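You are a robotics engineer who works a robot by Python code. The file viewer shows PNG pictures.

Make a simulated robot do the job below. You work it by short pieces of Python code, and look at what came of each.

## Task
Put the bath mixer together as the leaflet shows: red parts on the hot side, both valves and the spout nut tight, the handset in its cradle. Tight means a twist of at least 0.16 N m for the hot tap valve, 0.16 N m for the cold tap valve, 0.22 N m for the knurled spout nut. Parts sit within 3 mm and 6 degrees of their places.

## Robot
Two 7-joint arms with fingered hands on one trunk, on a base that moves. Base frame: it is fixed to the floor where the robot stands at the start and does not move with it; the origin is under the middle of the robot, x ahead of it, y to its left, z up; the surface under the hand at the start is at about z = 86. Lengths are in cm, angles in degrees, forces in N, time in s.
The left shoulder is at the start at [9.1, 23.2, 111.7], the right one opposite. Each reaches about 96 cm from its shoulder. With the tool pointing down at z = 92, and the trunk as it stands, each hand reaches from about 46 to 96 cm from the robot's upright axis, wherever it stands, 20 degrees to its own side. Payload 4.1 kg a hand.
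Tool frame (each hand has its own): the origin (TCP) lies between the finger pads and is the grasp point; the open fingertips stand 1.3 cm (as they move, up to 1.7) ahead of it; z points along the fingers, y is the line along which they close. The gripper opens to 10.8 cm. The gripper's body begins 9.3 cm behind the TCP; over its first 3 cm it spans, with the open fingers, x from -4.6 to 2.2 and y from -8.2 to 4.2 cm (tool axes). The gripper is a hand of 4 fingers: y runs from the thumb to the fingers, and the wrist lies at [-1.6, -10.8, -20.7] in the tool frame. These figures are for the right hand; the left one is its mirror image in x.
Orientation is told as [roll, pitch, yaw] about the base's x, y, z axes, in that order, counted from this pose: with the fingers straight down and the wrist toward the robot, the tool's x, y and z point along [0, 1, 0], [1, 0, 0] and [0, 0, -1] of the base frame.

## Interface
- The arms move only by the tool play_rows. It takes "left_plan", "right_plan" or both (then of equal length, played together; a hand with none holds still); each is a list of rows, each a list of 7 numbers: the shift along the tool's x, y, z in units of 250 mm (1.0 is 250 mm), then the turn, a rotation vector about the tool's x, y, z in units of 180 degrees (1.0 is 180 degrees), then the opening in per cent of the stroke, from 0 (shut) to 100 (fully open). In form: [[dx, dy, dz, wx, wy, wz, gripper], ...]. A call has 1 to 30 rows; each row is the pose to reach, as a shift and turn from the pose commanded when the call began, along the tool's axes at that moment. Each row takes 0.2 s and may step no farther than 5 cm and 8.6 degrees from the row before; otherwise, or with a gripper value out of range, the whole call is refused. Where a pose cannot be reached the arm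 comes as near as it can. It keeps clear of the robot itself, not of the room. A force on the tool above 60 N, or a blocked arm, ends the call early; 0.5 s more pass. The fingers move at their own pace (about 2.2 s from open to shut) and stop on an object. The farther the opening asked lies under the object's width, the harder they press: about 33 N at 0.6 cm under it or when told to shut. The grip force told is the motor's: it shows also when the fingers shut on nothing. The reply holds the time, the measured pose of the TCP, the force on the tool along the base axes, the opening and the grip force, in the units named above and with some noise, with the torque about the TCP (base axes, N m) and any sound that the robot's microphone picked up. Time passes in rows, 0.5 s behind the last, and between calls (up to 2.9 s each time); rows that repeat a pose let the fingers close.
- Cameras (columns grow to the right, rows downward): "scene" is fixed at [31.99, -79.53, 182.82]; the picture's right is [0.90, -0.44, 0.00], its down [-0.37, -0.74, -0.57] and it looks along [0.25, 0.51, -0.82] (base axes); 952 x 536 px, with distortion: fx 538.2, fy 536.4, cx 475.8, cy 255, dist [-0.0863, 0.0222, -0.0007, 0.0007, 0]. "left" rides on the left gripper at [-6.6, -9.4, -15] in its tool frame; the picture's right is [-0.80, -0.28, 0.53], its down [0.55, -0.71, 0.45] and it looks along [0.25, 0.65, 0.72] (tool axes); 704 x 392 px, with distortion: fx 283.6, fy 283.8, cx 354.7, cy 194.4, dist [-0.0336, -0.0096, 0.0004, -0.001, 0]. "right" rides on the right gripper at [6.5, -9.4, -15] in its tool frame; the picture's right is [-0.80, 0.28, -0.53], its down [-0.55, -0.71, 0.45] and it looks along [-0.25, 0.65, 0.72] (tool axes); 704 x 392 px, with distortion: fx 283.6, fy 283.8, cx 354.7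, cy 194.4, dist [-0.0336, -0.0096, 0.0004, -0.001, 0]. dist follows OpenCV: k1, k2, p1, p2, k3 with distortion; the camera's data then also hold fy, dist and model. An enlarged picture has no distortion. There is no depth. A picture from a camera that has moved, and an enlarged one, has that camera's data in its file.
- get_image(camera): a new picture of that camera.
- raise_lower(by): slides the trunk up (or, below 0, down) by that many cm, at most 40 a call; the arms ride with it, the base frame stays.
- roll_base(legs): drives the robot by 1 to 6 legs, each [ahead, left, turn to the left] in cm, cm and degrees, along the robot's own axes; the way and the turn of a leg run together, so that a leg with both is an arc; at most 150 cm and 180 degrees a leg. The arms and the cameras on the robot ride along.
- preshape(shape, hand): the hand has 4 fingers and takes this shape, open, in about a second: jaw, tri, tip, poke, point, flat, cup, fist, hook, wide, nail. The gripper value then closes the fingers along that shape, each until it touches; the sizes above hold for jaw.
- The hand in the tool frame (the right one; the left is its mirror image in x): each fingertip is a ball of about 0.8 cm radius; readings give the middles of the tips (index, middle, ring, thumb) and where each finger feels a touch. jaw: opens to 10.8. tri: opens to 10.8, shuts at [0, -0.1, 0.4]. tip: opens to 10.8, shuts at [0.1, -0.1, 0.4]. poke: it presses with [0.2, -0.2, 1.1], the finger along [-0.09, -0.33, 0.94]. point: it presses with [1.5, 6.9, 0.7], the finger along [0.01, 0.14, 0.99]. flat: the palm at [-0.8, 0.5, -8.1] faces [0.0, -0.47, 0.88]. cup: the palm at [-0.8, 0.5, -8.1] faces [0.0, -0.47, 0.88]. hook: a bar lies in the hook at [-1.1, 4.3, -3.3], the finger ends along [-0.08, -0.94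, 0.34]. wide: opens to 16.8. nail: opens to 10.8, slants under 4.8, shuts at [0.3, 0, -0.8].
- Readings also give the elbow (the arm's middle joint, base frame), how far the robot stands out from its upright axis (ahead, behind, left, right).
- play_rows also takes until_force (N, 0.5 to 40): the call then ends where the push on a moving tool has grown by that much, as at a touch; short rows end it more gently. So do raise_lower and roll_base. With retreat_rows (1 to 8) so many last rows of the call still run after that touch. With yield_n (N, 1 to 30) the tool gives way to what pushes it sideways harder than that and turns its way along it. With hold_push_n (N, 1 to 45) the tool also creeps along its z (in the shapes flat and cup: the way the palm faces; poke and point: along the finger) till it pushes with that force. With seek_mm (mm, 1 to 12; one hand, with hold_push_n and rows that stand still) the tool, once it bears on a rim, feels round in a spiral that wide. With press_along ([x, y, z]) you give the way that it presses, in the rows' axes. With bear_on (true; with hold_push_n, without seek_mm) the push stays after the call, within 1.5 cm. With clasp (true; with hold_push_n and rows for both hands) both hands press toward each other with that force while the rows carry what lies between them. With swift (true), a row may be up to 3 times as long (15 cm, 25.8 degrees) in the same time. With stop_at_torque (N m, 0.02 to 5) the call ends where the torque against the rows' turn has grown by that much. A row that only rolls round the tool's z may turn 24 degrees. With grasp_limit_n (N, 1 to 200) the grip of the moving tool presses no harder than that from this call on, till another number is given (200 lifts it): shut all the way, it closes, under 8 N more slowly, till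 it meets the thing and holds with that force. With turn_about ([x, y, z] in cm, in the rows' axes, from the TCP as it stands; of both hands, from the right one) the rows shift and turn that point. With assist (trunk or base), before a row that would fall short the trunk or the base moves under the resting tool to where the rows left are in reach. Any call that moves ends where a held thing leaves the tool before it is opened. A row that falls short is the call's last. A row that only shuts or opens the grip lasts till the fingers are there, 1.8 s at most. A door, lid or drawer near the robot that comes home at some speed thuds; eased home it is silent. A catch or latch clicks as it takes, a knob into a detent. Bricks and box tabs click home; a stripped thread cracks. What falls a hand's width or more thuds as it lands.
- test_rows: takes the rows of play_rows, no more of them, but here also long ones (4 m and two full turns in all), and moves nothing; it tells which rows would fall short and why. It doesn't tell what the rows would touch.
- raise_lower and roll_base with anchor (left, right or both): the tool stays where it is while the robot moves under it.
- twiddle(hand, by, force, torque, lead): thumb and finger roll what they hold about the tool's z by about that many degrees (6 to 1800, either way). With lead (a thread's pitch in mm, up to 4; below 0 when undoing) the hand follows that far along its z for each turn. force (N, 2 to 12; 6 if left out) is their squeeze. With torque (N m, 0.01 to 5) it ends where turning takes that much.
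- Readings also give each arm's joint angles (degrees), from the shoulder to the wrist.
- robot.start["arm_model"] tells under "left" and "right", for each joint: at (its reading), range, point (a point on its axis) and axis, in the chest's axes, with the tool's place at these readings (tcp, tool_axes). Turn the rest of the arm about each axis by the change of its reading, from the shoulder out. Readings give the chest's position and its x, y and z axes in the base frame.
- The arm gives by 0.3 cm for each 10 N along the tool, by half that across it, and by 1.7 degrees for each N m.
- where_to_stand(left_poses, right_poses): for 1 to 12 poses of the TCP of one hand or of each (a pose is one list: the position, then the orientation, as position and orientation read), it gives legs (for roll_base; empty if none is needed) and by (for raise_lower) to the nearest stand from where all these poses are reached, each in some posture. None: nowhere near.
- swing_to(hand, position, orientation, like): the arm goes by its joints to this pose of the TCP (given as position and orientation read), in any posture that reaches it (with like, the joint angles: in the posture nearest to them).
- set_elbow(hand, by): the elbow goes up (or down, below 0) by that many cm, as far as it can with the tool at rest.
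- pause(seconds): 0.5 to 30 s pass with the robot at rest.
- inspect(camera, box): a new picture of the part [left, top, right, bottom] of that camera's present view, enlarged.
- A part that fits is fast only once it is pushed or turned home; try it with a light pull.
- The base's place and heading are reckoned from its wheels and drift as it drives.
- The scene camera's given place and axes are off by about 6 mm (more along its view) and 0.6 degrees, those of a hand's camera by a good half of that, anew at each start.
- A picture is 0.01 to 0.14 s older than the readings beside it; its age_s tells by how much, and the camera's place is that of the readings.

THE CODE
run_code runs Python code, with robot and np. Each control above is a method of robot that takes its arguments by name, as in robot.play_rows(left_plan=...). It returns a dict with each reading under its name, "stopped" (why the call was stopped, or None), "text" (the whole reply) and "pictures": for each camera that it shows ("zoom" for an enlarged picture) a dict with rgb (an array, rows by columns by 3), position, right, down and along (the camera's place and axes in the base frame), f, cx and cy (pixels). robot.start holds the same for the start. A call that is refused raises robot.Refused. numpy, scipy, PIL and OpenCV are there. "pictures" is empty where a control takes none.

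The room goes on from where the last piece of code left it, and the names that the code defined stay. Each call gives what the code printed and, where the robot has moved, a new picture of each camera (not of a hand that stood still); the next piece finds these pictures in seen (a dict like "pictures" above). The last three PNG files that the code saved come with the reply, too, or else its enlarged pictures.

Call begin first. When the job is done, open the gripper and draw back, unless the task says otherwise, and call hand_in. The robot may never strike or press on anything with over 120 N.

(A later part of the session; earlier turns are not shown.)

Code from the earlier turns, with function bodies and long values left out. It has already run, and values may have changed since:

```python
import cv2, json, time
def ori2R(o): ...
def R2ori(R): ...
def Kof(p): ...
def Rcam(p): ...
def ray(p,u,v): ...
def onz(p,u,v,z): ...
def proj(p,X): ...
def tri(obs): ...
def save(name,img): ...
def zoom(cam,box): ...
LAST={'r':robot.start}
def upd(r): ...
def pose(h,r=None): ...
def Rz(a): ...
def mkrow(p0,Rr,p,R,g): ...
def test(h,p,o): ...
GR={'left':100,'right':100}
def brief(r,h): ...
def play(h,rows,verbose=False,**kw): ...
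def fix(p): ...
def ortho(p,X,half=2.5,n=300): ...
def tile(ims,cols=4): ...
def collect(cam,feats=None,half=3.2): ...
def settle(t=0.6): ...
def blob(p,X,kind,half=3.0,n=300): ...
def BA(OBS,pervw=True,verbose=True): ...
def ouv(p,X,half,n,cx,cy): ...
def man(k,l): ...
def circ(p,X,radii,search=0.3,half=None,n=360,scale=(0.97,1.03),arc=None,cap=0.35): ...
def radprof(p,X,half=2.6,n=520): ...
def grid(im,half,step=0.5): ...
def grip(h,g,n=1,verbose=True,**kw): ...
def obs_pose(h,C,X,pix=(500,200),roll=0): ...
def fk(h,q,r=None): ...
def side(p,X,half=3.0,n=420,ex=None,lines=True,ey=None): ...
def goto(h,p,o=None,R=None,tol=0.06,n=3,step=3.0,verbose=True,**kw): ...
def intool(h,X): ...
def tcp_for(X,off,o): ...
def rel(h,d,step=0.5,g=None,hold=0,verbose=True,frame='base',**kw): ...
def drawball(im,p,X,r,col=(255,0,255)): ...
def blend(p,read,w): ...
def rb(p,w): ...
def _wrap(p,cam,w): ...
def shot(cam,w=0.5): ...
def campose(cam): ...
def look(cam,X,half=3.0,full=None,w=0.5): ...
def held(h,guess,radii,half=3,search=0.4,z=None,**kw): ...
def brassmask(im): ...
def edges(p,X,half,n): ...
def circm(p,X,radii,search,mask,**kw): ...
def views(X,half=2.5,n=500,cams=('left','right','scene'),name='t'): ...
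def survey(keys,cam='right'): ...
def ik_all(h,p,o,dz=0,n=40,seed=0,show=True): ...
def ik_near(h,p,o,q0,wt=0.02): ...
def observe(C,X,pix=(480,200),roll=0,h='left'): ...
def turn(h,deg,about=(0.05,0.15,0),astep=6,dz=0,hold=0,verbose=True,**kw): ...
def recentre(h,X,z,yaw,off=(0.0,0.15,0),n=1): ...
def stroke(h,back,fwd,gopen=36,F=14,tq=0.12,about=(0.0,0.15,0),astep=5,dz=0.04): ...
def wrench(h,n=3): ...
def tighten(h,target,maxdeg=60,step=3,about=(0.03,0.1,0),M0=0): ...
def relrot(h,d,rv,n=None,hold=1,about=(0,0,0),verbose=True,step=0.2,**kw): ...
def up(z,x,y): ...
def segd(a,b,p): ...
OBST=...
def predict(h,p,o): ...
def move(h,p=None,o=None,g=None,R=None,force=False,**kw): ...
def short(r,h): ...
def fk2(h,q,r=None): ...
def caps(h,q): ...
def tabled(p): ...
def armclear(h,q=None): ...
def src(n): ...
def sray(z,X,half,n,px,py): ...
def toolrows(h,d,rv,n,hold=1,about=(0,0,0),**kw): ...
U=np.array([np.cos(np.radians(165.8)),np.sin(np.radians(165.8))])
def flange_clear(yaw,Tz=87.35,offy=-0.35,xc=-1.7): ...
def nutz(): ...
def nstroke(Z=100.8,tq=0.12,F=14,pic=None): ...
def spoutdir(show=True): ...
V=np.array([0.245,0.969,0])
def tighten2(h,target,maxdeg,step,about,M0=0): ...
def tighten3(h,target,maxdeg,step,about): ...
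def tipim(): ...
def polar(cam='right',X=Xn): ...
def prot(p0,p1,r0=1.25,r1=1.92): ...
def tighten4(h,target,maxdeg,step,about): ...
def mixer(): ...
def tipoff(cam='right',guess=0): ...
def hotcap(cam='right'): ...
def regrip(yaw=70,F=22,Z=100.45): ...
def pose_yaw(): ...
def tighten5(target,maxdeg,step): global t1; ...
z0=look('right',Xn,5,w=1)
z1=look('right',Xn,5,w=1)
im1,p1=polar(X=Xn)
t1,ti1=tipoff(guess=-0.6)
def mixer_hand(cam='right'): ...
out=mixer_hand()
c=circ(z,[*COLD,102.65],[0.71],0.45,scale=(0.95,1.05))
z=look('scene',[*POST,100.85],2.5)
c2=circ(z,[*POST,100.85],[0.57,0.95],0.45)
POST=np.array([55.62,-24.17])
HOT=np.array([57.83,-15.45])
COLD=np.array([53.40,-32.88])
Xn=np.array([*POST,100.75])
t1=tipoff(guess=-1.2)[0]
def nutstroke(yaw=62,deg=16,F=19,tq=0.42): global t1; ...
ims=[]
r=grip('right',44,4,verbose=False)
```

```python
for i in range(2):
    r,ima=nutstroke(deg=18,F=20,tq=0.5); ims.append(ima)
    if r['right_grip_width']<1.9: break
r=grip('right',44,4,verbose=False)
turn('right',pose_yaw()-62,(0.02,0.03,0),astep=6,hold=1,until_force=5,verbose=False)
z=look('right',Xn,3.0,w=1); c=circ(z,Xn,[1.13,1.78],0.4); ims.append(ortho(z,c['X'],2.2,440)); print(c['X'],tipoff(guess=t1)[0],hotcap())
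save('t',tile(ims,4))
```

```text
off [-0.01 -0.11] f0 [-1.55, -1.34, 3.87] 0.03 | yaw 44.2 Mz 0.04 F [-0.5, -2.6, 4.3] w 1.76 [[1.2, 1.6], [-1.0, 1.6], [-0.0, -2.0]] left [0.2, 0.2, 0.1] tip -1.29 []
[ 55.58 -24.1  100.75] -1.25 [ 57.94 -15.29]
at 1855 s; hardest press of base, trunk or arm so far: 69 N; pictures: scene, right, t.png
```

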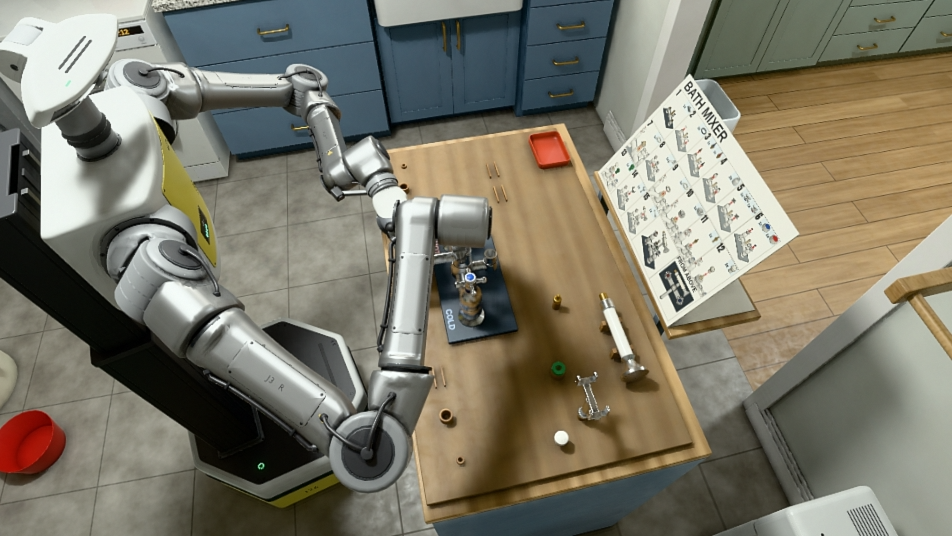

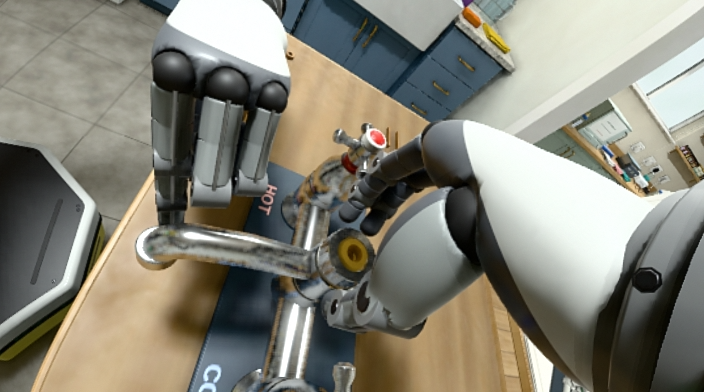

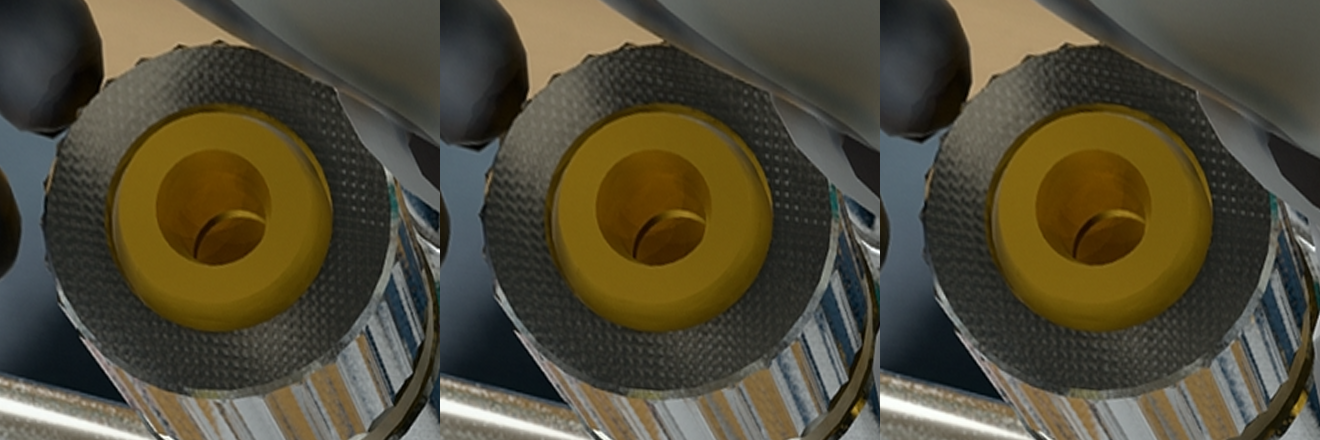

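```python
r=rel('left',V*9+np.array([-1,0,2]),step=1,verbose=False)
r=rel('right',[0,0,6],step=1,verbose=False)
POST=np.array([55.60,-24.12]); Xr=np.array([*(POST+10.7*U),96.7]); Xn=np.array([*POST,100.75])
t1,ti=tipoff(guess=-1.25); ang=165.7+np.degrees(-t1/10.7); A=np.array([*(POST+10.7*np.array([np.cos(np.radians(ang)),np.sin(np.radians(ang))])),96.7]); print(t1,ang,A)
o=[0,0,70]; print(predict('right',A,o),test('right',A,o)[:60])
r=move('right',tcp_for([A[0],A[1],106],(0,0.1,0),o),o,verbose=False)
r=goto('right',tcp_for([A[0],A[1],99],(0,0.1,0),o),o,n=1,step=1,until_force=4); print(LAST['r']['right_joint angles'],armclear('right'))
z=look('right',A,5,w=1); c=circ(z,A,[1.15],0.5,arc=(20,160),scale=(1,1)); print(intool('right',c['X']))
save('t',tile([z['rgb'][:,:,:],cv2.resize(c['im'],(704,z['rgb'].shape[0]))],2))
```

```text
-1.32 172.76826438852976 [ 44.99 -22.77  96.7 ]
(8.8, 'wrist-cold') every row is in reach
t=1864.9 right p=[ 45.05 -22.67  99.  ] o=[0.1, 0.2, 70.0] F=[-0.2, 0.2, 0.3] M=[-0.02, -0.01, 0.02] w=4.7 gf=0.1
[28.8, 73.5, -18.9, 142.6, 91.2, -68.8, -2.7] (10.3, 'elbow-table')
[-0.33  0.05  2.3 ]
at 1865 s; hardest press of base, trunk or arm so far: 69 N; pictures: scene, right, left, t.png
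```

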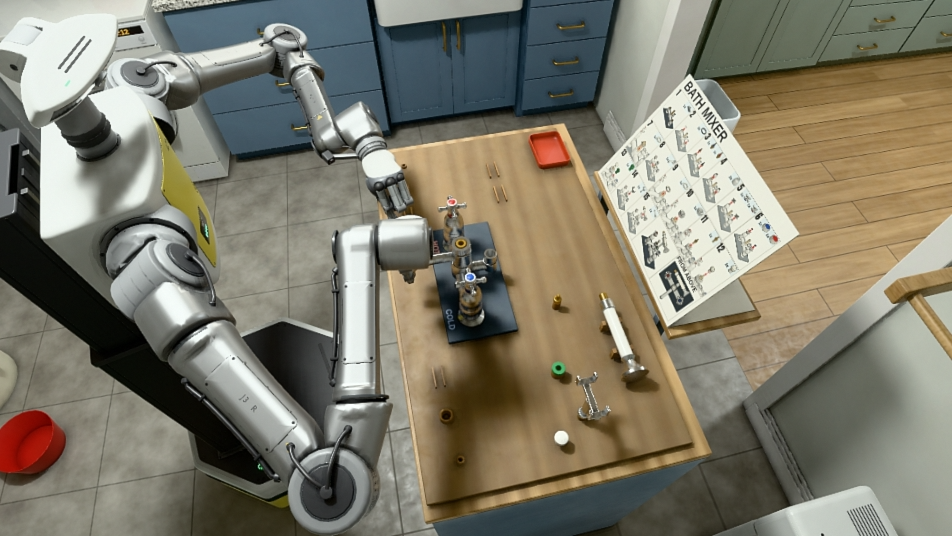

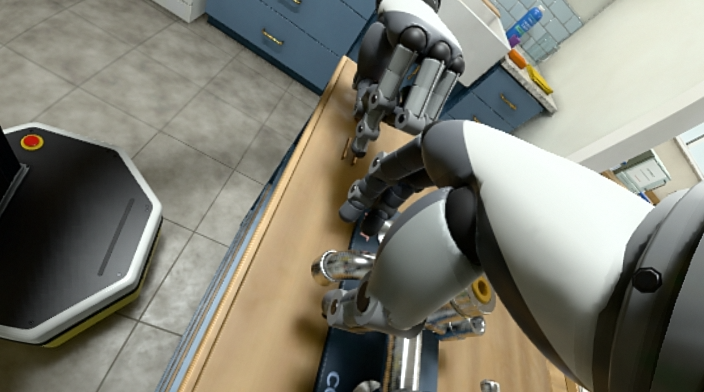

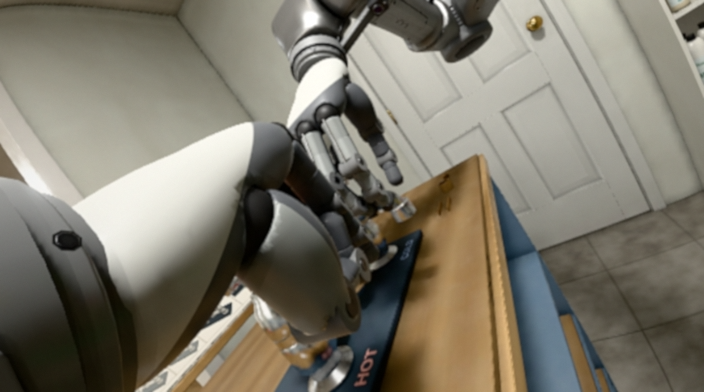

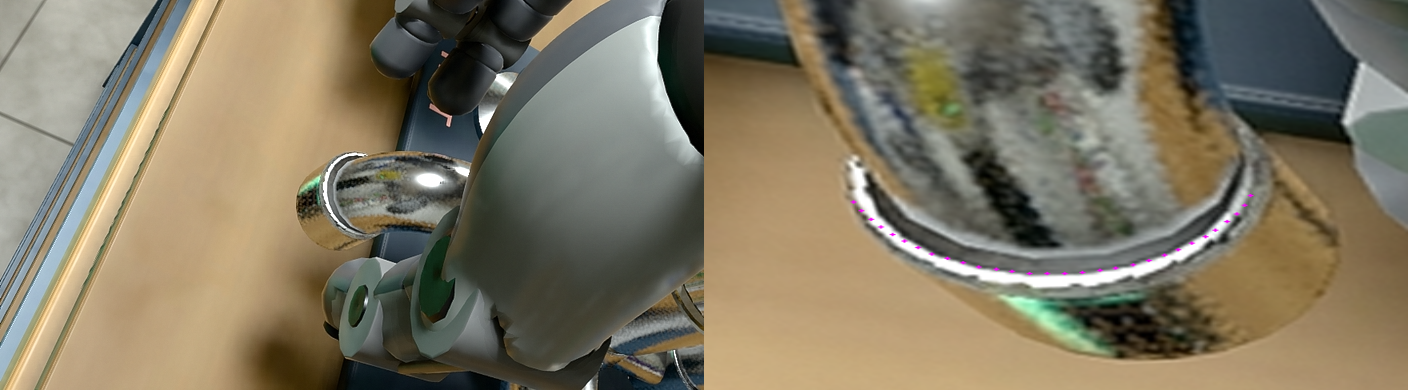

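```python
r=rel('right',[0,0,-2.25],step=0.25,until_force=3,hold=1)
r=grip('right',0,7,grasp_limit_n=8)
ims0,ps0=polar('scene',np.array([55.62,-24.05,100.75])); P_start=pose('right')[0]; ims=[ims0]
ab=intool('right',[*POST,96.7])
for i in range(4):
    r=turn('right',1.9,about=ab,astep=0.4,hold=2,verbose=False); print(r['right_position'],r.get('right_mean force'),r['right_grip_width'],[l for l in r['text'].split('\n') if 'heard' in l])
    im1,p1=polar('scene',np.array([55.62,-24.05,100.75])); ims.append(im1)
    if np.hypot(*r['right_force'][:2])>9: break
save('t',tile([im[::1,::1][0:330,130:530] for im in ims],5))
```

```text
t=1867.1 right p=[ 45.07 -22.7   96.9 ] o=[0.1, 0.2, 70.1] F=[0.1, 0.2, -0.3] M=[-0.02, 0.02, 0.02] w=4.7 gf=0.1
t=1870.4 right p=[ 45.08 -22.71  96.91] o=[0.1, 0.2, 70.1] F=[-0.43, -0.53, 0.11] M=[0.01, -0.01, 0.03] w=1.49 gf=7.9 | right joints allow a turn about the tool's z of: [0.0, -200.0] | hardest press of base, trunk or arm so far: 69 N | stops so far: 1 | right_touch: [[0.65, 0.78, 0.39], [-0.73, 0.91, 0.38], -, [0.07, -1.18, 0.22]] [[0.97, 1.27, 0.39], [-1.05, 1.35, 0.32], [-2.76, -0.52, -7.03], [-0.15, -1.75, 0.3]]
[44.94, -22.46, 96.79] [-0.06, -3.17, 0.07] 1.46 []
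[45.1, -22.15, 96.79] [-1.77, -3.49, 0.83] 1.51 []
[45.05, -21.71, 96.64] [-1.46, -4.84, 1.04] 1.33 []
[45.25, -21.54, 96.69] [-1.29, -5.28, 0.52] 1.43 []
at 1878 s; hardest press of base, trunk or arm so far: 69 N; pictures: scene, right, t.png
```

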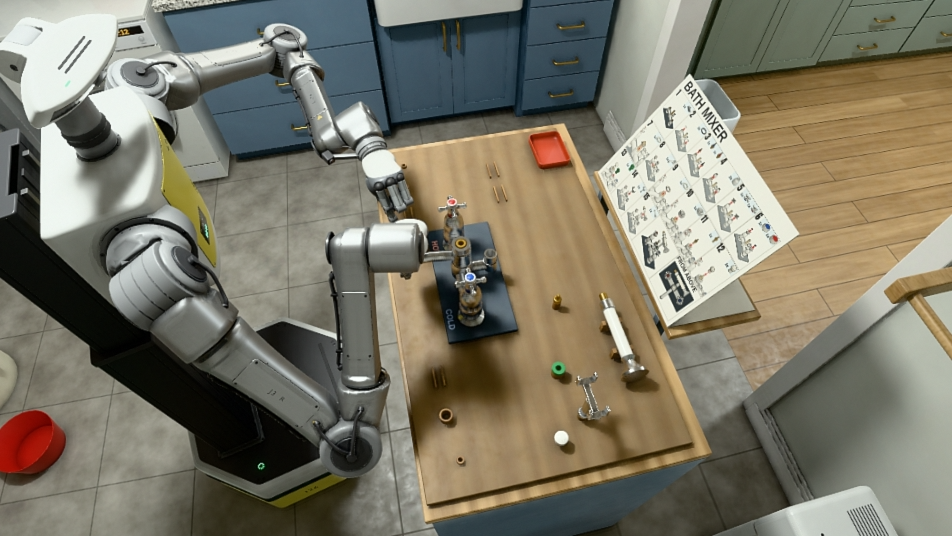

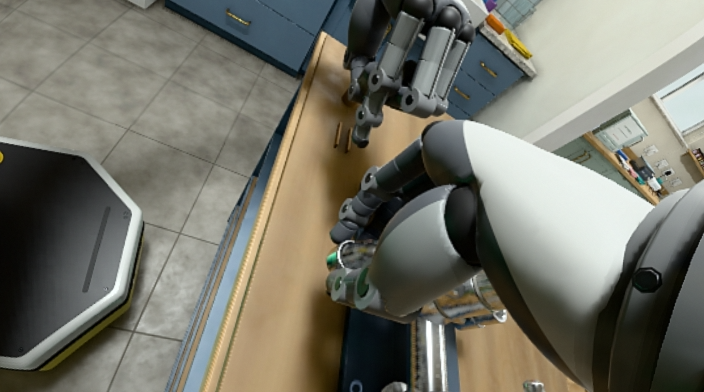

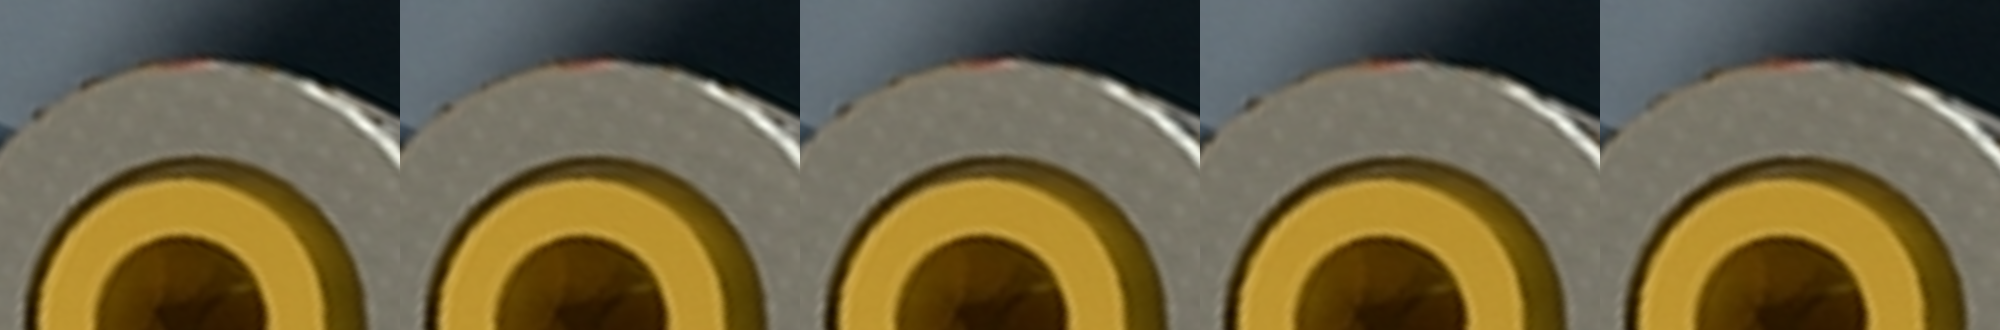

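```python
r=grip('right',44,5,verbose=False); r=rel('right',[0,0,4.0],step=0.5,hold=1,verbose=False)
r=move('right',[50,-23,108],[0,0,60],verbose=False); r=move('right',[55.6,-24.15,105],[0,0,58],verbose=False); settle()
out=mixer_hand(); POSTr=out['post']; Xr=np.array([*(POSTr+10.7*U),96.7]); t1,ti=tipoff(guess=-0.2); print(t1)
save('t',ti)
```

```text
Traceback (most recent call last):
  File "code183", line 3, in <module>
    r=move('right',[50,-23,108],[0,0,60],verbose=False); r=move('right',[55.6,-24.15,105],[0,0,58],verbose=False); settle()
  File "code87", line 20, in move
    if c[0]<2.5 and c[0]<armclear(h)[0]: raise RuntimeError(f'arm clearance {c} at {s}')
                                         ^^^^^^^^^^^^^^^^^^^^^^^^^^^^^^^^^^^^^^^^^^^^^^^
RuntimeError: arm clearance (-3.5, 'elbow-table') at 0.33
at 1882 s; hardest press of base, trunk or arm so far: 69 N; pictures: scene, right
```

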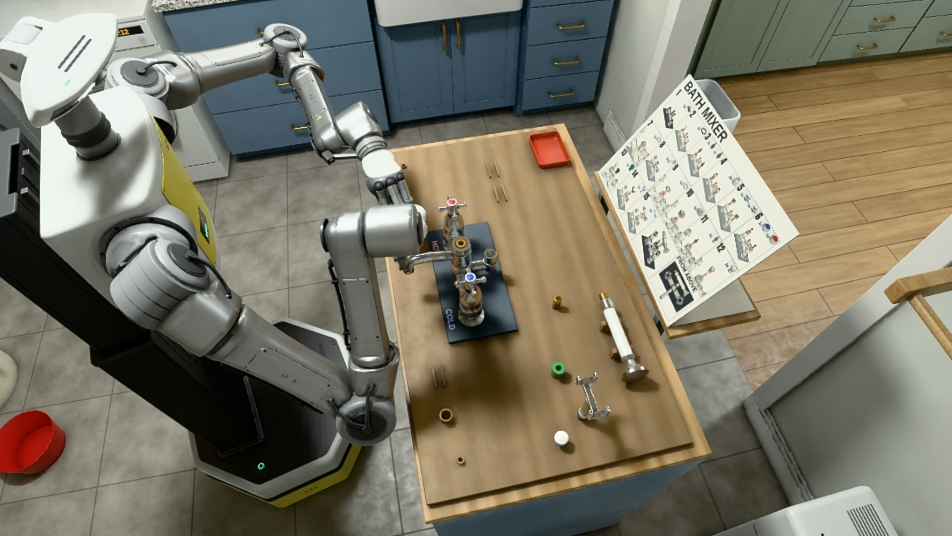

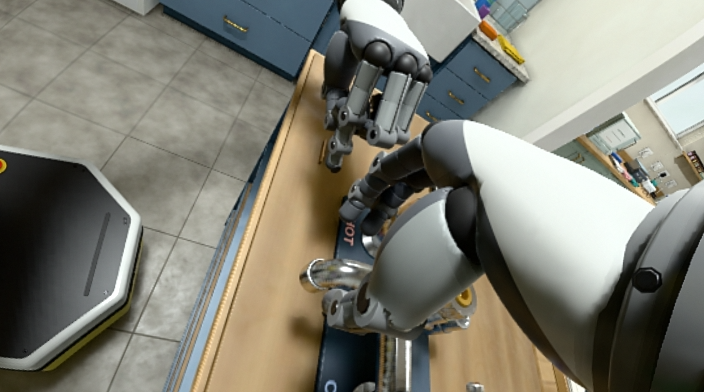

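```python
r=LAST['r']; print(r['right_joint angles'],r['right_elbow'],r['chest position'],armclear('right'),r['right_position'])
r=robot.set_elbow(hand='right',by=12); LAST['r']=r; print(short(r,'right')[:140],r['right_joint angles'],r['right_elbow'],armclear('right'),r['text'][:120])
```

```text
[27.3, 32.0, 5.2, 144.5, 79.2, -115.9, 4.6] [27.83, -42.81, 92.12] [0.41, -0.13, 119.01] (-1.4, 'elbow-table') [45.46, -21.47, 100.7]
t=1882.8 right p=[ 45.45 -21.47 100.68] o=[0.4, 0.2, 62.6] F=[-0.3, -0.8, 0.9] M=[0.01, 0.01, 0.02] w=4.82 gf=0.0 | right hand out of reach, [27.3, 32.0, 5.2, 144.4, 79.2, -115.9, 4.6] [27.59, -43.02, 92.5] (-1.4, 'elbow-table') time_s: 1882.8
left_position: [46.82, -12.07, 98.28]
left_orientation: [-0.5, -40.3, -87.7]
left_force: [0.3, -0.5, 1.0]
at 1883 s; hardest press of base, trunk or arm so far: 69 N; pictures: scene
```

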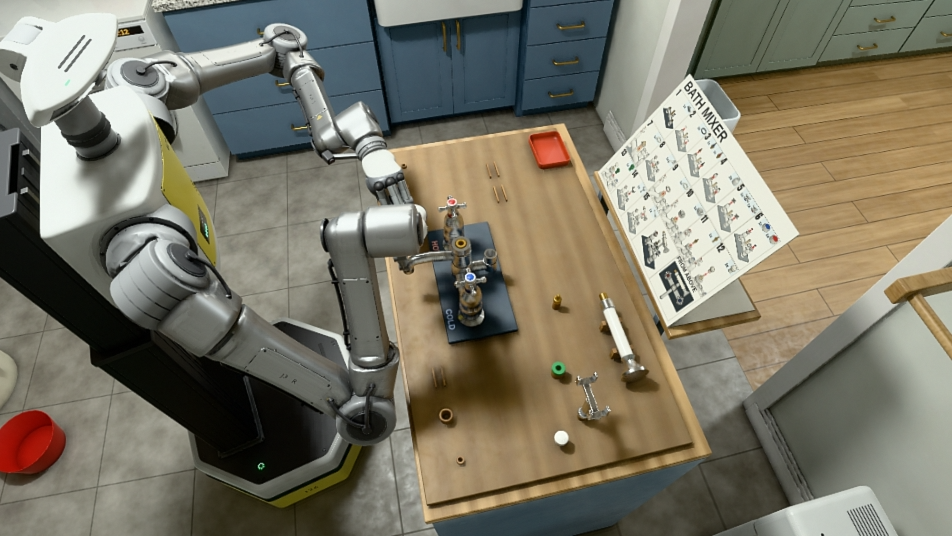

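```python
r=robot.raise_lower(by=6); LAST['r']=r; print(r['right_position'],r['right_joint angles'],r['right_elbow'],r['chest position'],armclear('right'),r['stopped'],r['left_position'])
r=robot.set_elbow(hand='right',by=10); LAST['r']=r; print(r['right_joint angles'],r['right_elbow'],armclear('right'))
r=rel('right',[3,-1.5,2],step=0.7); print(r['right_joint angles'],r['right_elbow'],armclear('right'))
r=robot.set_elbow(hand='right',by=12); LAST['r']=r; print(r['right_joint angles'],r['right_elbow'],armclear('right'))
```

```text
[45.44, -21.39, 106.71] [27.3, 32.5, 5.0, 144.4, 79.4, -115.4, 4.8] [27.72, -42.8, 98.24] [0.43, -0.13, 124.91] (0.4, 'elbow-table') None [46.96, -11.99, 104.2]
[26.7, 52.7, -5.5, 144.4, 83.3, -93.0, 7.7] [24.92, -52.69, 106.54] (5.7, 'elbow-table')
t=1887.1 right p=[ 48.42 -23.07 108.79] o=[0.5, 0.2, 62.6] F=[0.3, -0.3, 0.2] M=[-0.05, -0.06, -0.02] w=4.82 gf=0.1
[30.4, 54.0, -4.4, 138.5, 86.7, -93.5, 4.5] [26.43, -53.0, 108.26] (6.7, 'elbow-table')
[36.8, 74.1, -20.7, 138.8, 91.6, -70.7, 5.1] [23.91, -58.43, 119.39] (17.0, 'elbow-table')
at 1888 s; hardest press of base, trunk or arm so far: 69 N; pictures: scene, right, left
```

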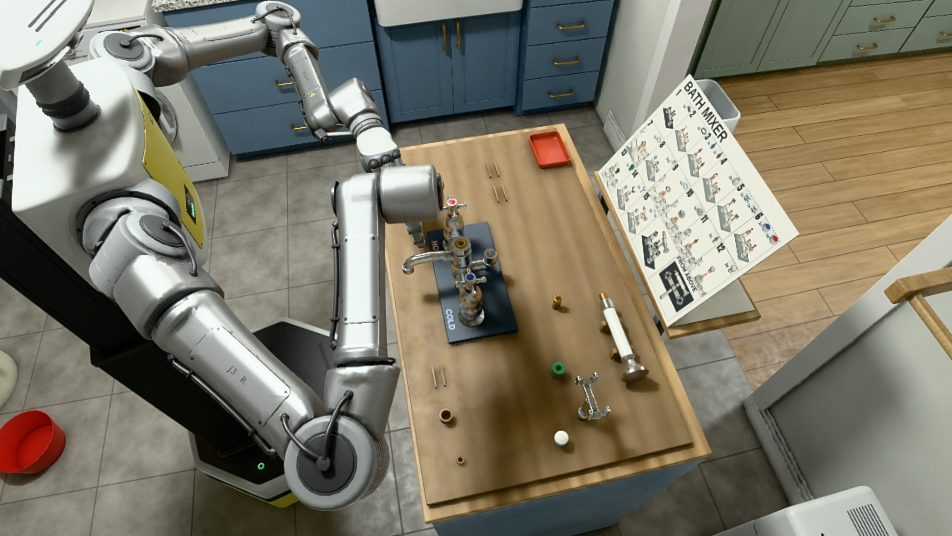

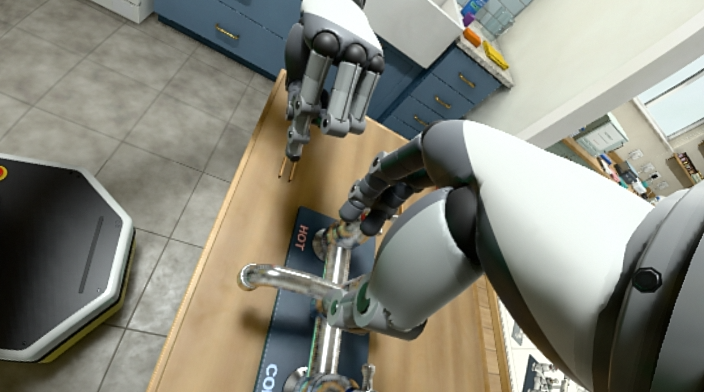

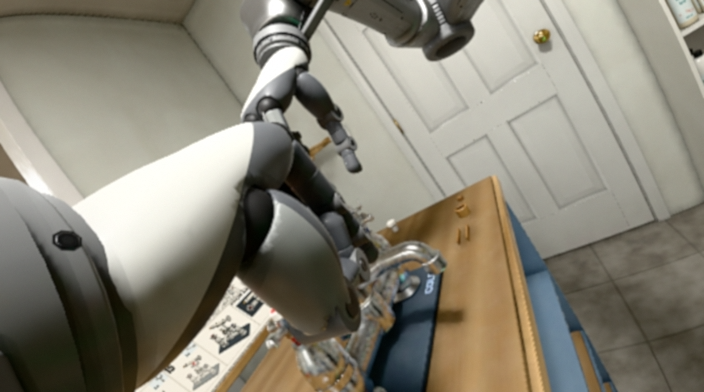

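```python
r=move('right',[55.6,-24.15,108],[0,0,58],verbose=False); r=goto('right',[55.6,-24.15,104],[0,0,58],n=0); settle(); print(armclear('right'))
out=mixer_hand(); POSTr=out['post']; Xr=np.array([*(POSTr+10.7*U),96.7]); t1,ti=tipoff(guess=-0.2); print(t1)
save('t',ti)
```

```text
t=1889.9 right p=[ 55.56 -24.14 103.82] o=[-0.2, -0.2, 58.0] F=[-0.1, -0.6, 0.5] M=[0.01, -0.02, -0.02] w=4.82 gf=0.1
(12.9, 'wrist-cold')
hot [ 57.77 -15.45] 1.0 1.18; post [ 55.55 -24.1 ] 1.01 0.94; axis 75.645658694195
-0.16
at 1891 s; hardest press of base, trunk or arm so far: 69 N; pictures: scene, right, t.png
```

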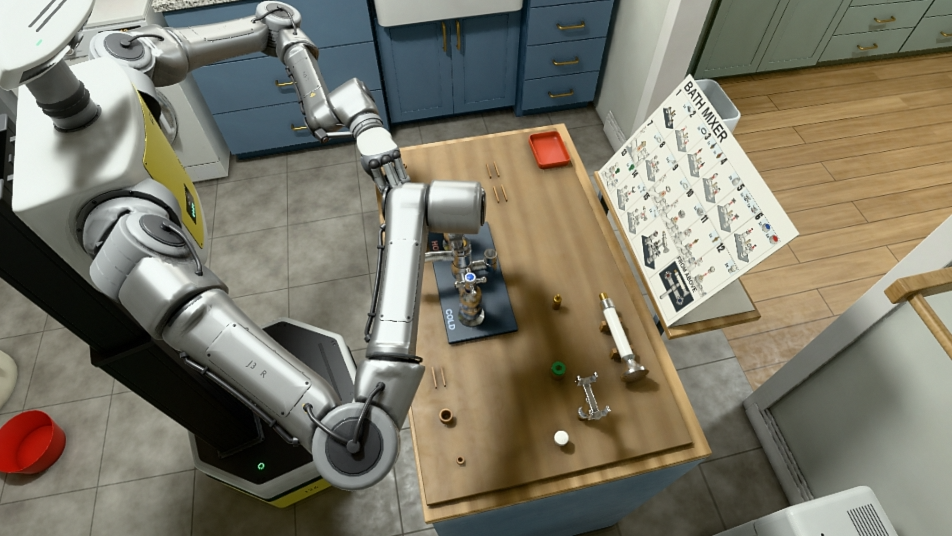

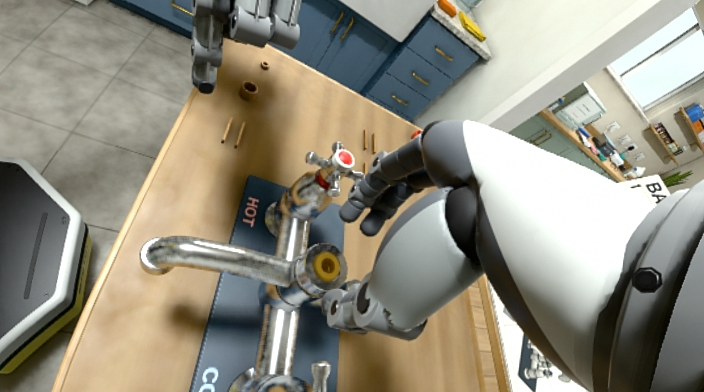

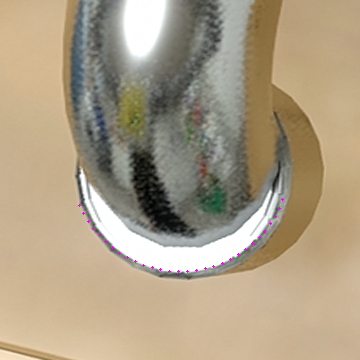

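```python
POST=POSTr.copy(); Xn=np.array([*POST,100.75]); HOT=out['hot']
def nutim(): 
    z=look('right',Xn,3.0,w=1); c=circ(z,Xn,[1.13,1.78],0.4); return ortho(z,c['X'],2.2,660),intool('right',c['X'])
r=goto('right',tcp_for([*POST,100.62],(0.0,0.0,0),[0,0,60]),[0,0,60],n=1,step=0.5,until_force=4)
ia,t=nutim(); print(t)
if np.hypot(t[0],t[1])>0.08: r=rel('right',[t[0],t[1],0],frame='tool',hold=1)
r=grip('right',0,7,grasp_limit_n=18)
if abs(r['right_mean force'][2])<2 and r['right_grip_width']>2.3:
    r=turn('right',13,(0,0,0),astep=1.5,hold=0,stop_at_torque=0.42); print(r['right_fingertips'])
r=grip('right',44,5,verbose=False)
turn('right',pose_yaw()-60,(0,0,0),astep=6,hold=1,until_force=5,verbose=False)
ib,t=nutim(); print(tipoff(guess=0)[0]); save('t',tile([ia,ib],2))
```

```text
t=1893.6 right p=[ 55.48 -23.97 100.51] o=[0.0, 0.0, 59.9] F=[0.1, -0.5, 0.4] M=[-0.01, 0.01, -0.02] w=4.82 gf=0.0
[-0.09 -0.13 -0.24]
t=1894.1 right p=[ 55.34 -24.11 100.69] o=[0.0, 0.0, 59.9] F=[-0.3, 0.8, -0.4] M=[-0.01, -0.01, -0.03] w=4.82 gf=0.1
t=1897.0 right p=[ 55.38 -24.06 100.69] o=[0.0, 0.0, 59.9] F=[0.84, 0.73, 0.11] M=[-0.03, -0.01, 0.0] w=2.73 gf=13.5 | right joints allow a turn about the tool's z of: [140.0, -190.0] | hardest press of base, trunk or arm so far: 69 N | stops so far: 1 | right_touch: [[0.82, 1.61, 0.35], [-0.8, 1.62, 0.45], -, [-0.08, -1.67, 0.27]] [[1.04, 2.02, 0.31], [-0.87, 2.26, 0.42], [-2.66, -0.4, -7.08], [-0.19, -2.24, 0.25]]
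t=1900.1 right p=[ 55.44 -23.88 100.69] o=[0.1, 0.0, 47.5] F=[-2.5, 1.9, -0.3] M=[0.0, 0.02, 0.3] w=2.65 gf=17.8 | right_touch: [[0.8, 1.37, 0.44], [-0.85, 1.71, 0.37], -, [-0.24, -1.71, 0.28]]
[[0.94, 1.92, 0.34], [-0.87, 2.26, 0.42], [-2.66, -0.4, -7.08], [-0.19, -2.24, 0.25]]
0.06
at 1904 s; hardest press of base, trunk or arm so far: 69 N; pictures: scene, right, t.png
```

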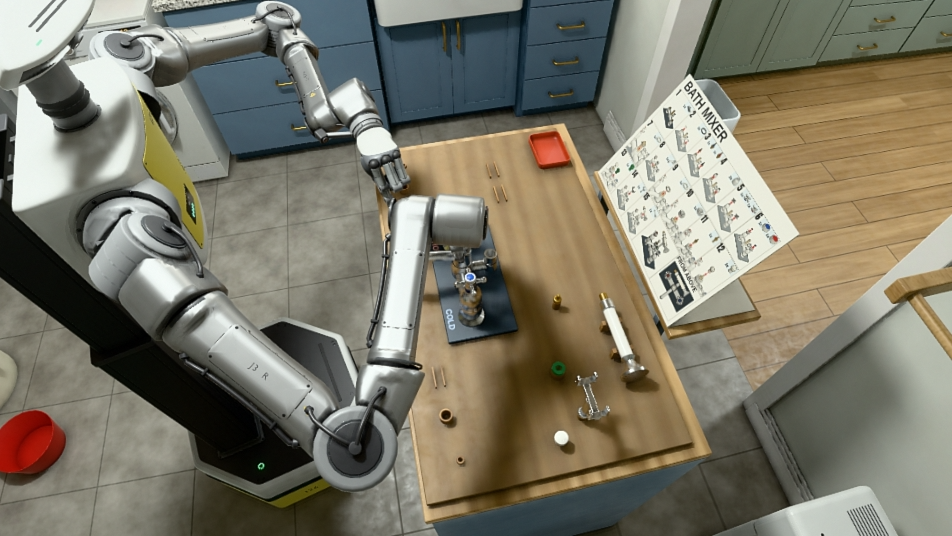

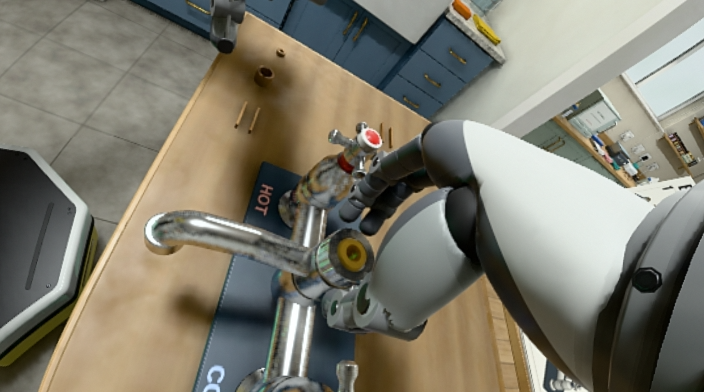

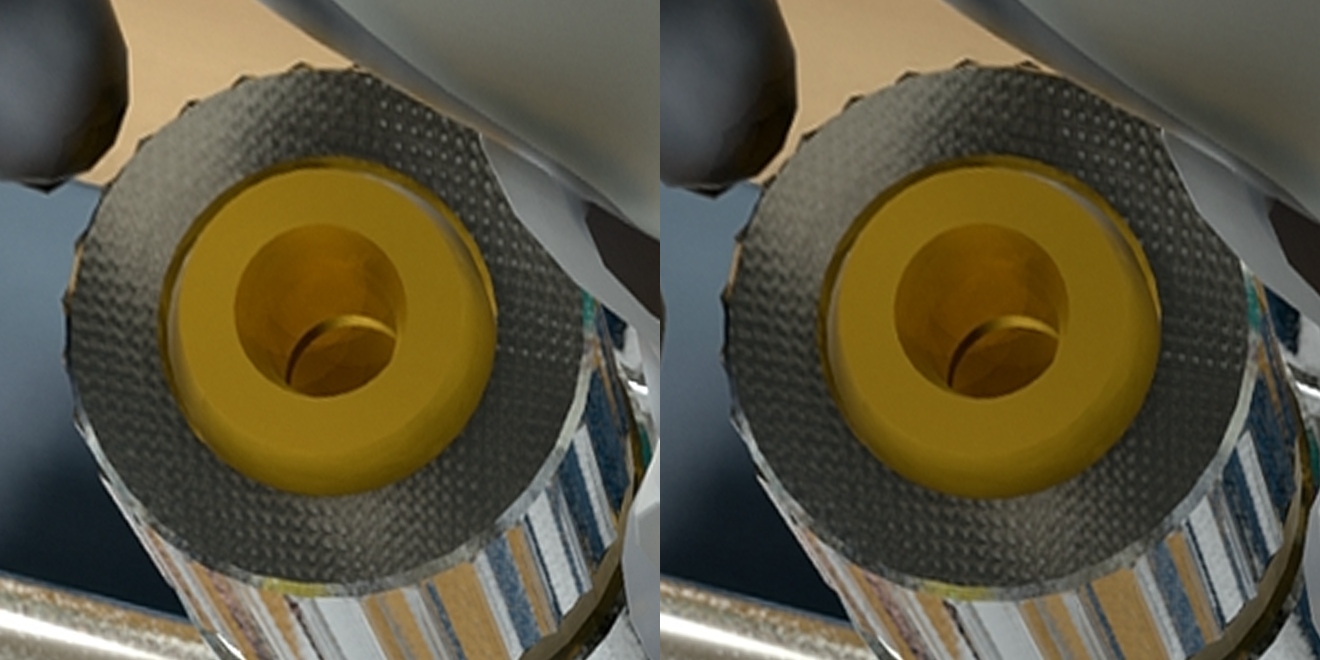

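```python
r=rel('right',[0,0,9],step=1,verbose=False)
r=rel('left',[-1,5,2],step=1.5,verbose=False); r=robot.preshape(shape='fist',hand='left'); LAST['r']=r
for C,pix in (([36,4,101],(480,200)),([36,4,101],(480,120)),([36,4,101],(520,90))):
    Pp,Rp=obs_pose('left',C,[*POST,100],pix); print(Pp,R2ori(Rp),predict('left',Pp,R2ori(Rp)),test('left',Pp,R2ori(Rp))[:40])
```

```text
[ 52.14  -5.69 101.41] [  0.28 -60.47 -50.65] (8.3, 'wrist-table') every row is in reach
[53.08 -3.16 97.63] [  0.55 -48.13 -42.97] (8.0, 'wrist-table') every row is in reach
[53.85 -0.87 97.54] [  0.85 -47.76 -35.78] (8.4, 'wrist-table') every row is in reach
at 1909 s; hardest press of base, trunk or arm so far: 69 N; pictures: scene, right, left
```

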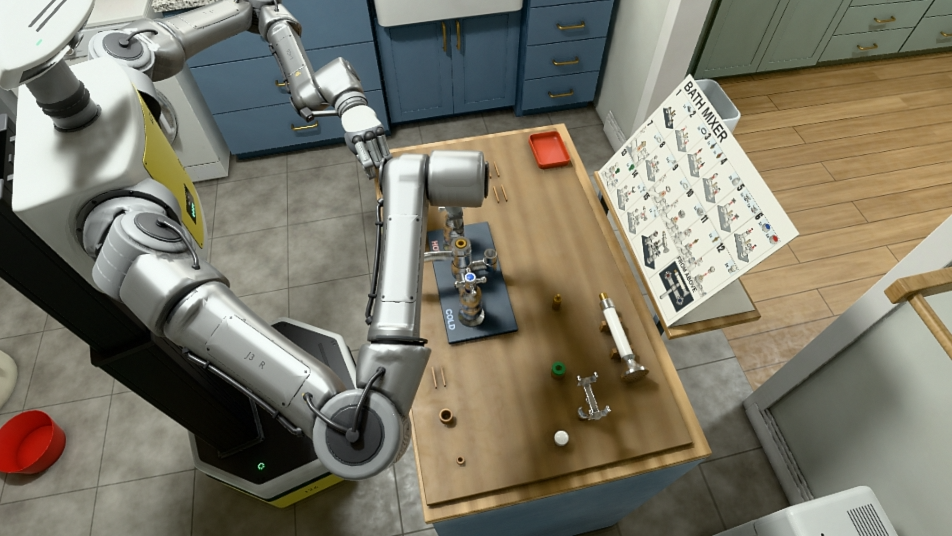

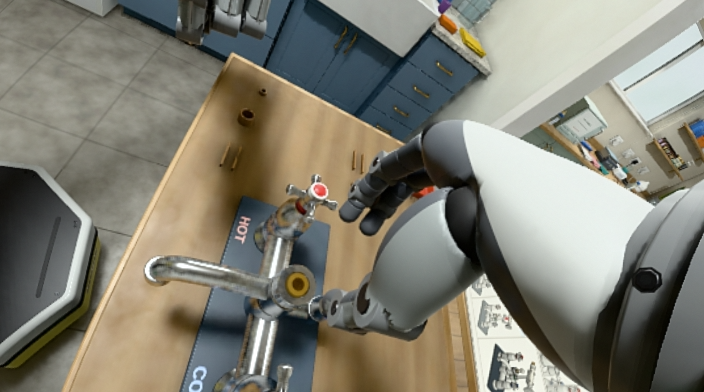

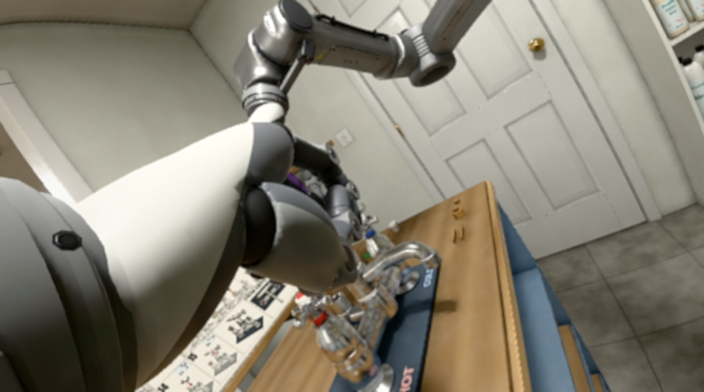

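```python
observe([36,4,100.3],[*POST,100],(480,130)); print(armclear('left'),campose('left')['position'])
z1=look('left',[*POST,100],2.2); z2=look('left',[*POST,95.5],2.2)
save('t',tile([side(z1,[*POST,99.8],2.2,880),side(z2,[*POST,95.5],2.2,880)],2))
```

```text
observer [53.06 -3.54 97.72] [8.4, 19.8, -44.5, 124.7, -5.5, -29.4, 24.6]
(7.8, 'wrist-table') [ 36.07   3.87 100.32]
at 1911 s; hardest press of base, trunk or arm so far: 69 N; pictures: scene, left, t.png
```

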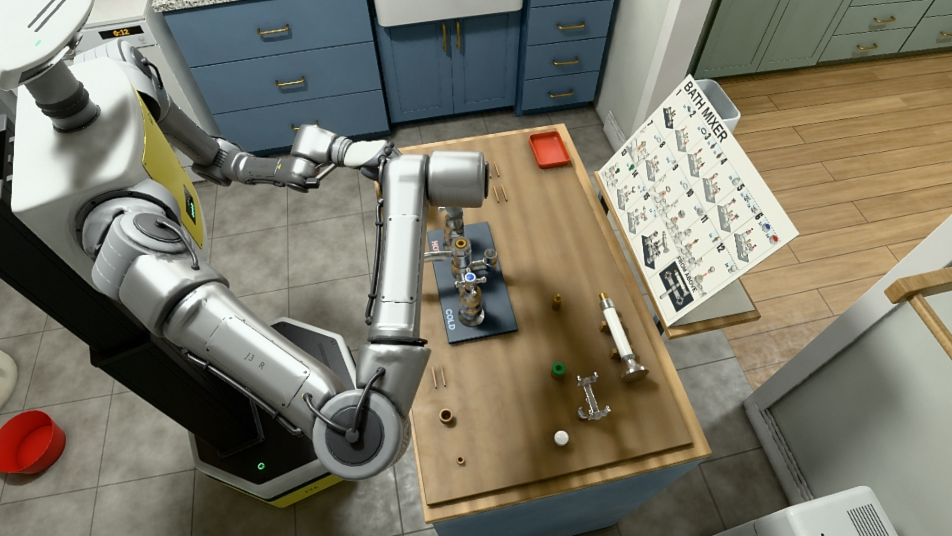

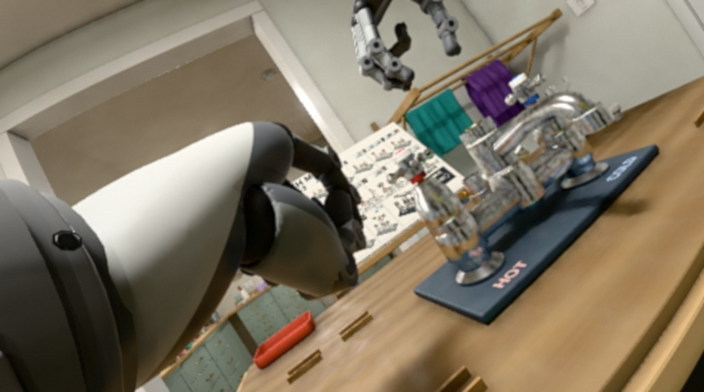

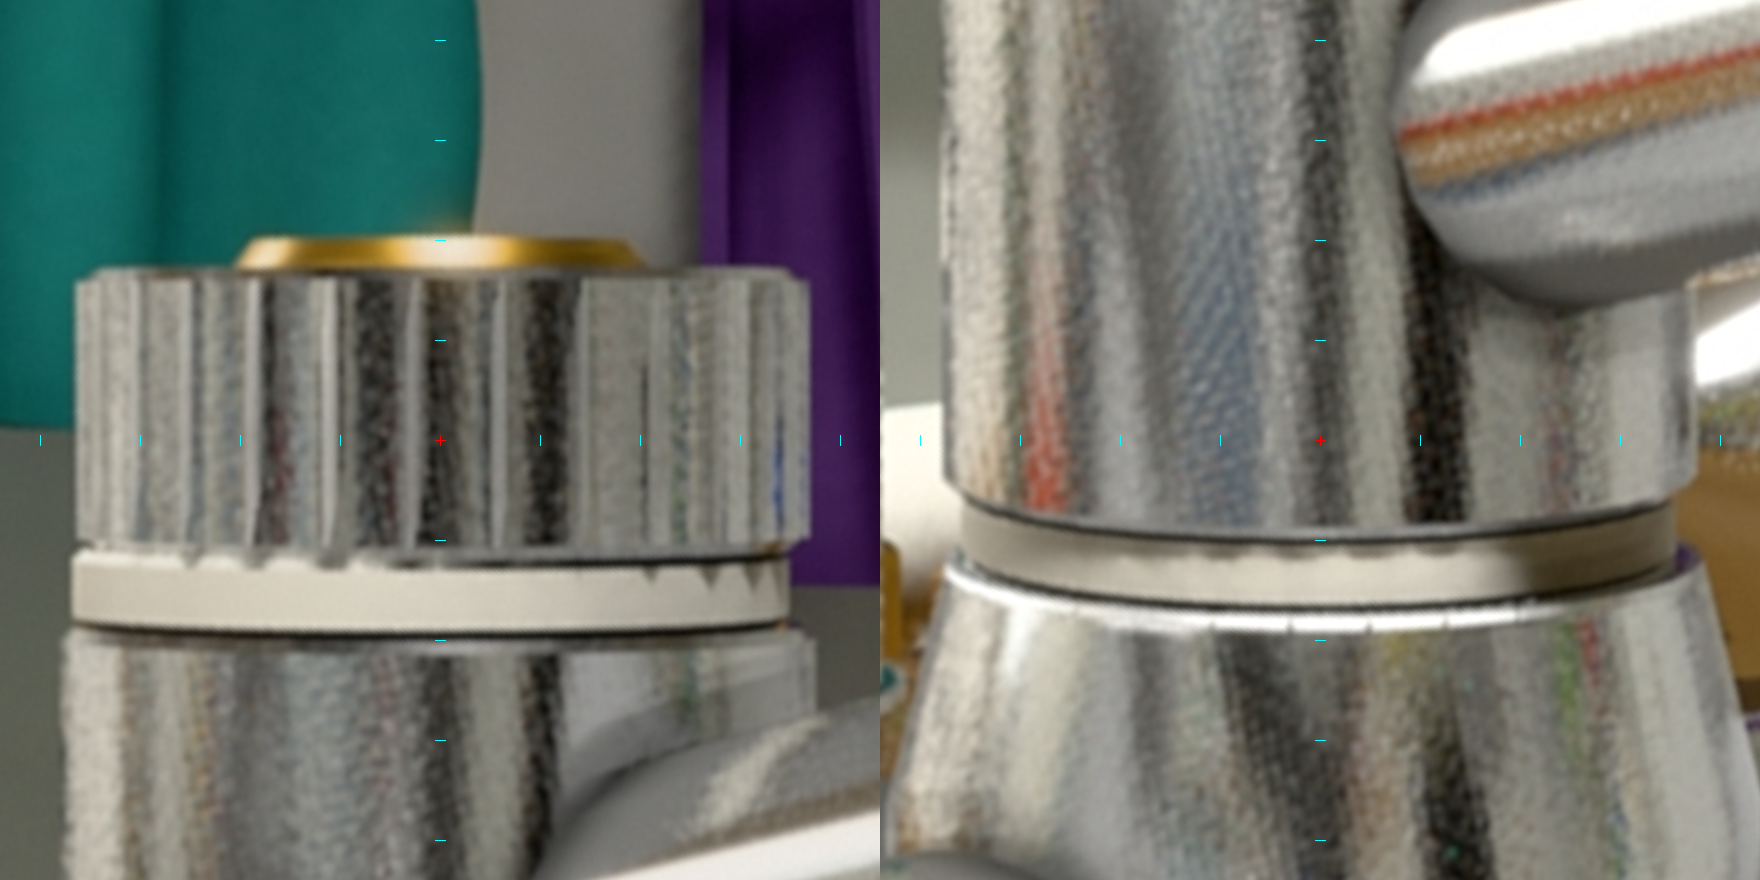

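```python
OBST['cold']=([53.4,-32.85,100.3],3.0); OBST['hot']=([57.8,-15.4,100.3],3.0); OBST['post']=([55.6,-24.1,100.0],2.0)
observe([36,4,105],[*POST,101],(480,160))
for yw in (25,35,45): print(yw,predict('right',[69.95,-37.9,90.6],[0,0,yw]))
r=move('right',[69.95,-37.9,108],[0,0,35],verbose=False)
r=robot.preshape(shape='tip',hand='right'); LAST['r']=r; GR['right']=100; r=grip('right',28,5)
r=goto('right',[69.95,-37.9,95],[0,0,35],n=1); print(LAST['r']['right_joint angles'])
Xp=np.array([69.95,-37.9,90.5]); zs=views(Xp,2.5,500,cams=('right','scene','left'))
cs=[circ(p,Xp,[0.78],0.5,scale=(0.95,1.05)) for p in zs[:2]]; print([(c['X'],c['s']) for c in cs]); save('t2',tile([c['im'] for c in cs],2))
```

```text
observer [ 52.63  -4.32 102.07] [14.6, 22.5, -45.7, 130.6, -1.7, -38.2, 26.1]
25 (3.1, 'cam-cold')
35 (3.2, 'cam-cold')
45 (5.3, 'cam-cold')
t=1918.8 right p=[ 69.79 -37.83 108.15] o=[-0.1, 0.4, 35.0] F=[-0.13, -0.04, 0.03] M=[0.02, -0.01, 0.02] w=3.07 gf=0.0 | right joints allow a turn about the tool's z of: [200.0, -90.0] | hardest press of base, trunk or arm so far: 69 N | stops so far: 1 [[-0.06, 2.18, 0.41], [-0.9, -0.3, -4.96], [-2.8, -0.78, -6.01], [-0.15, -2.32, 0.28]]
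t=1921.5 right p=[ 70.13 -37.89  95.12] o=[-0.1, -0.2, 35.1] F=[0.2, 0.9, -0.4] M=[-0.02, -0.02, 0.0] w=3.07 gf=0.0
[38.8, 60.6, -32.2, 94.3, 73.6, -61.0, -5.2]
right right= [-0.01 -1.  ] elev 60; scene right= [ 0.74 -0.67] elev 59; left right= [-0.77 -0.63] elev 15; 100px/cm
[(array([ 69.97, -38.13,  90.5 ]), np.float64(0.946)), (array([ 69.82, -37.85,  90.5 ]), np.float64(0.946))]
at 1921 s; hardest press of base, trunk or arm so far: 69 N; pictures: scene, right, left, t.png, t2.png
```

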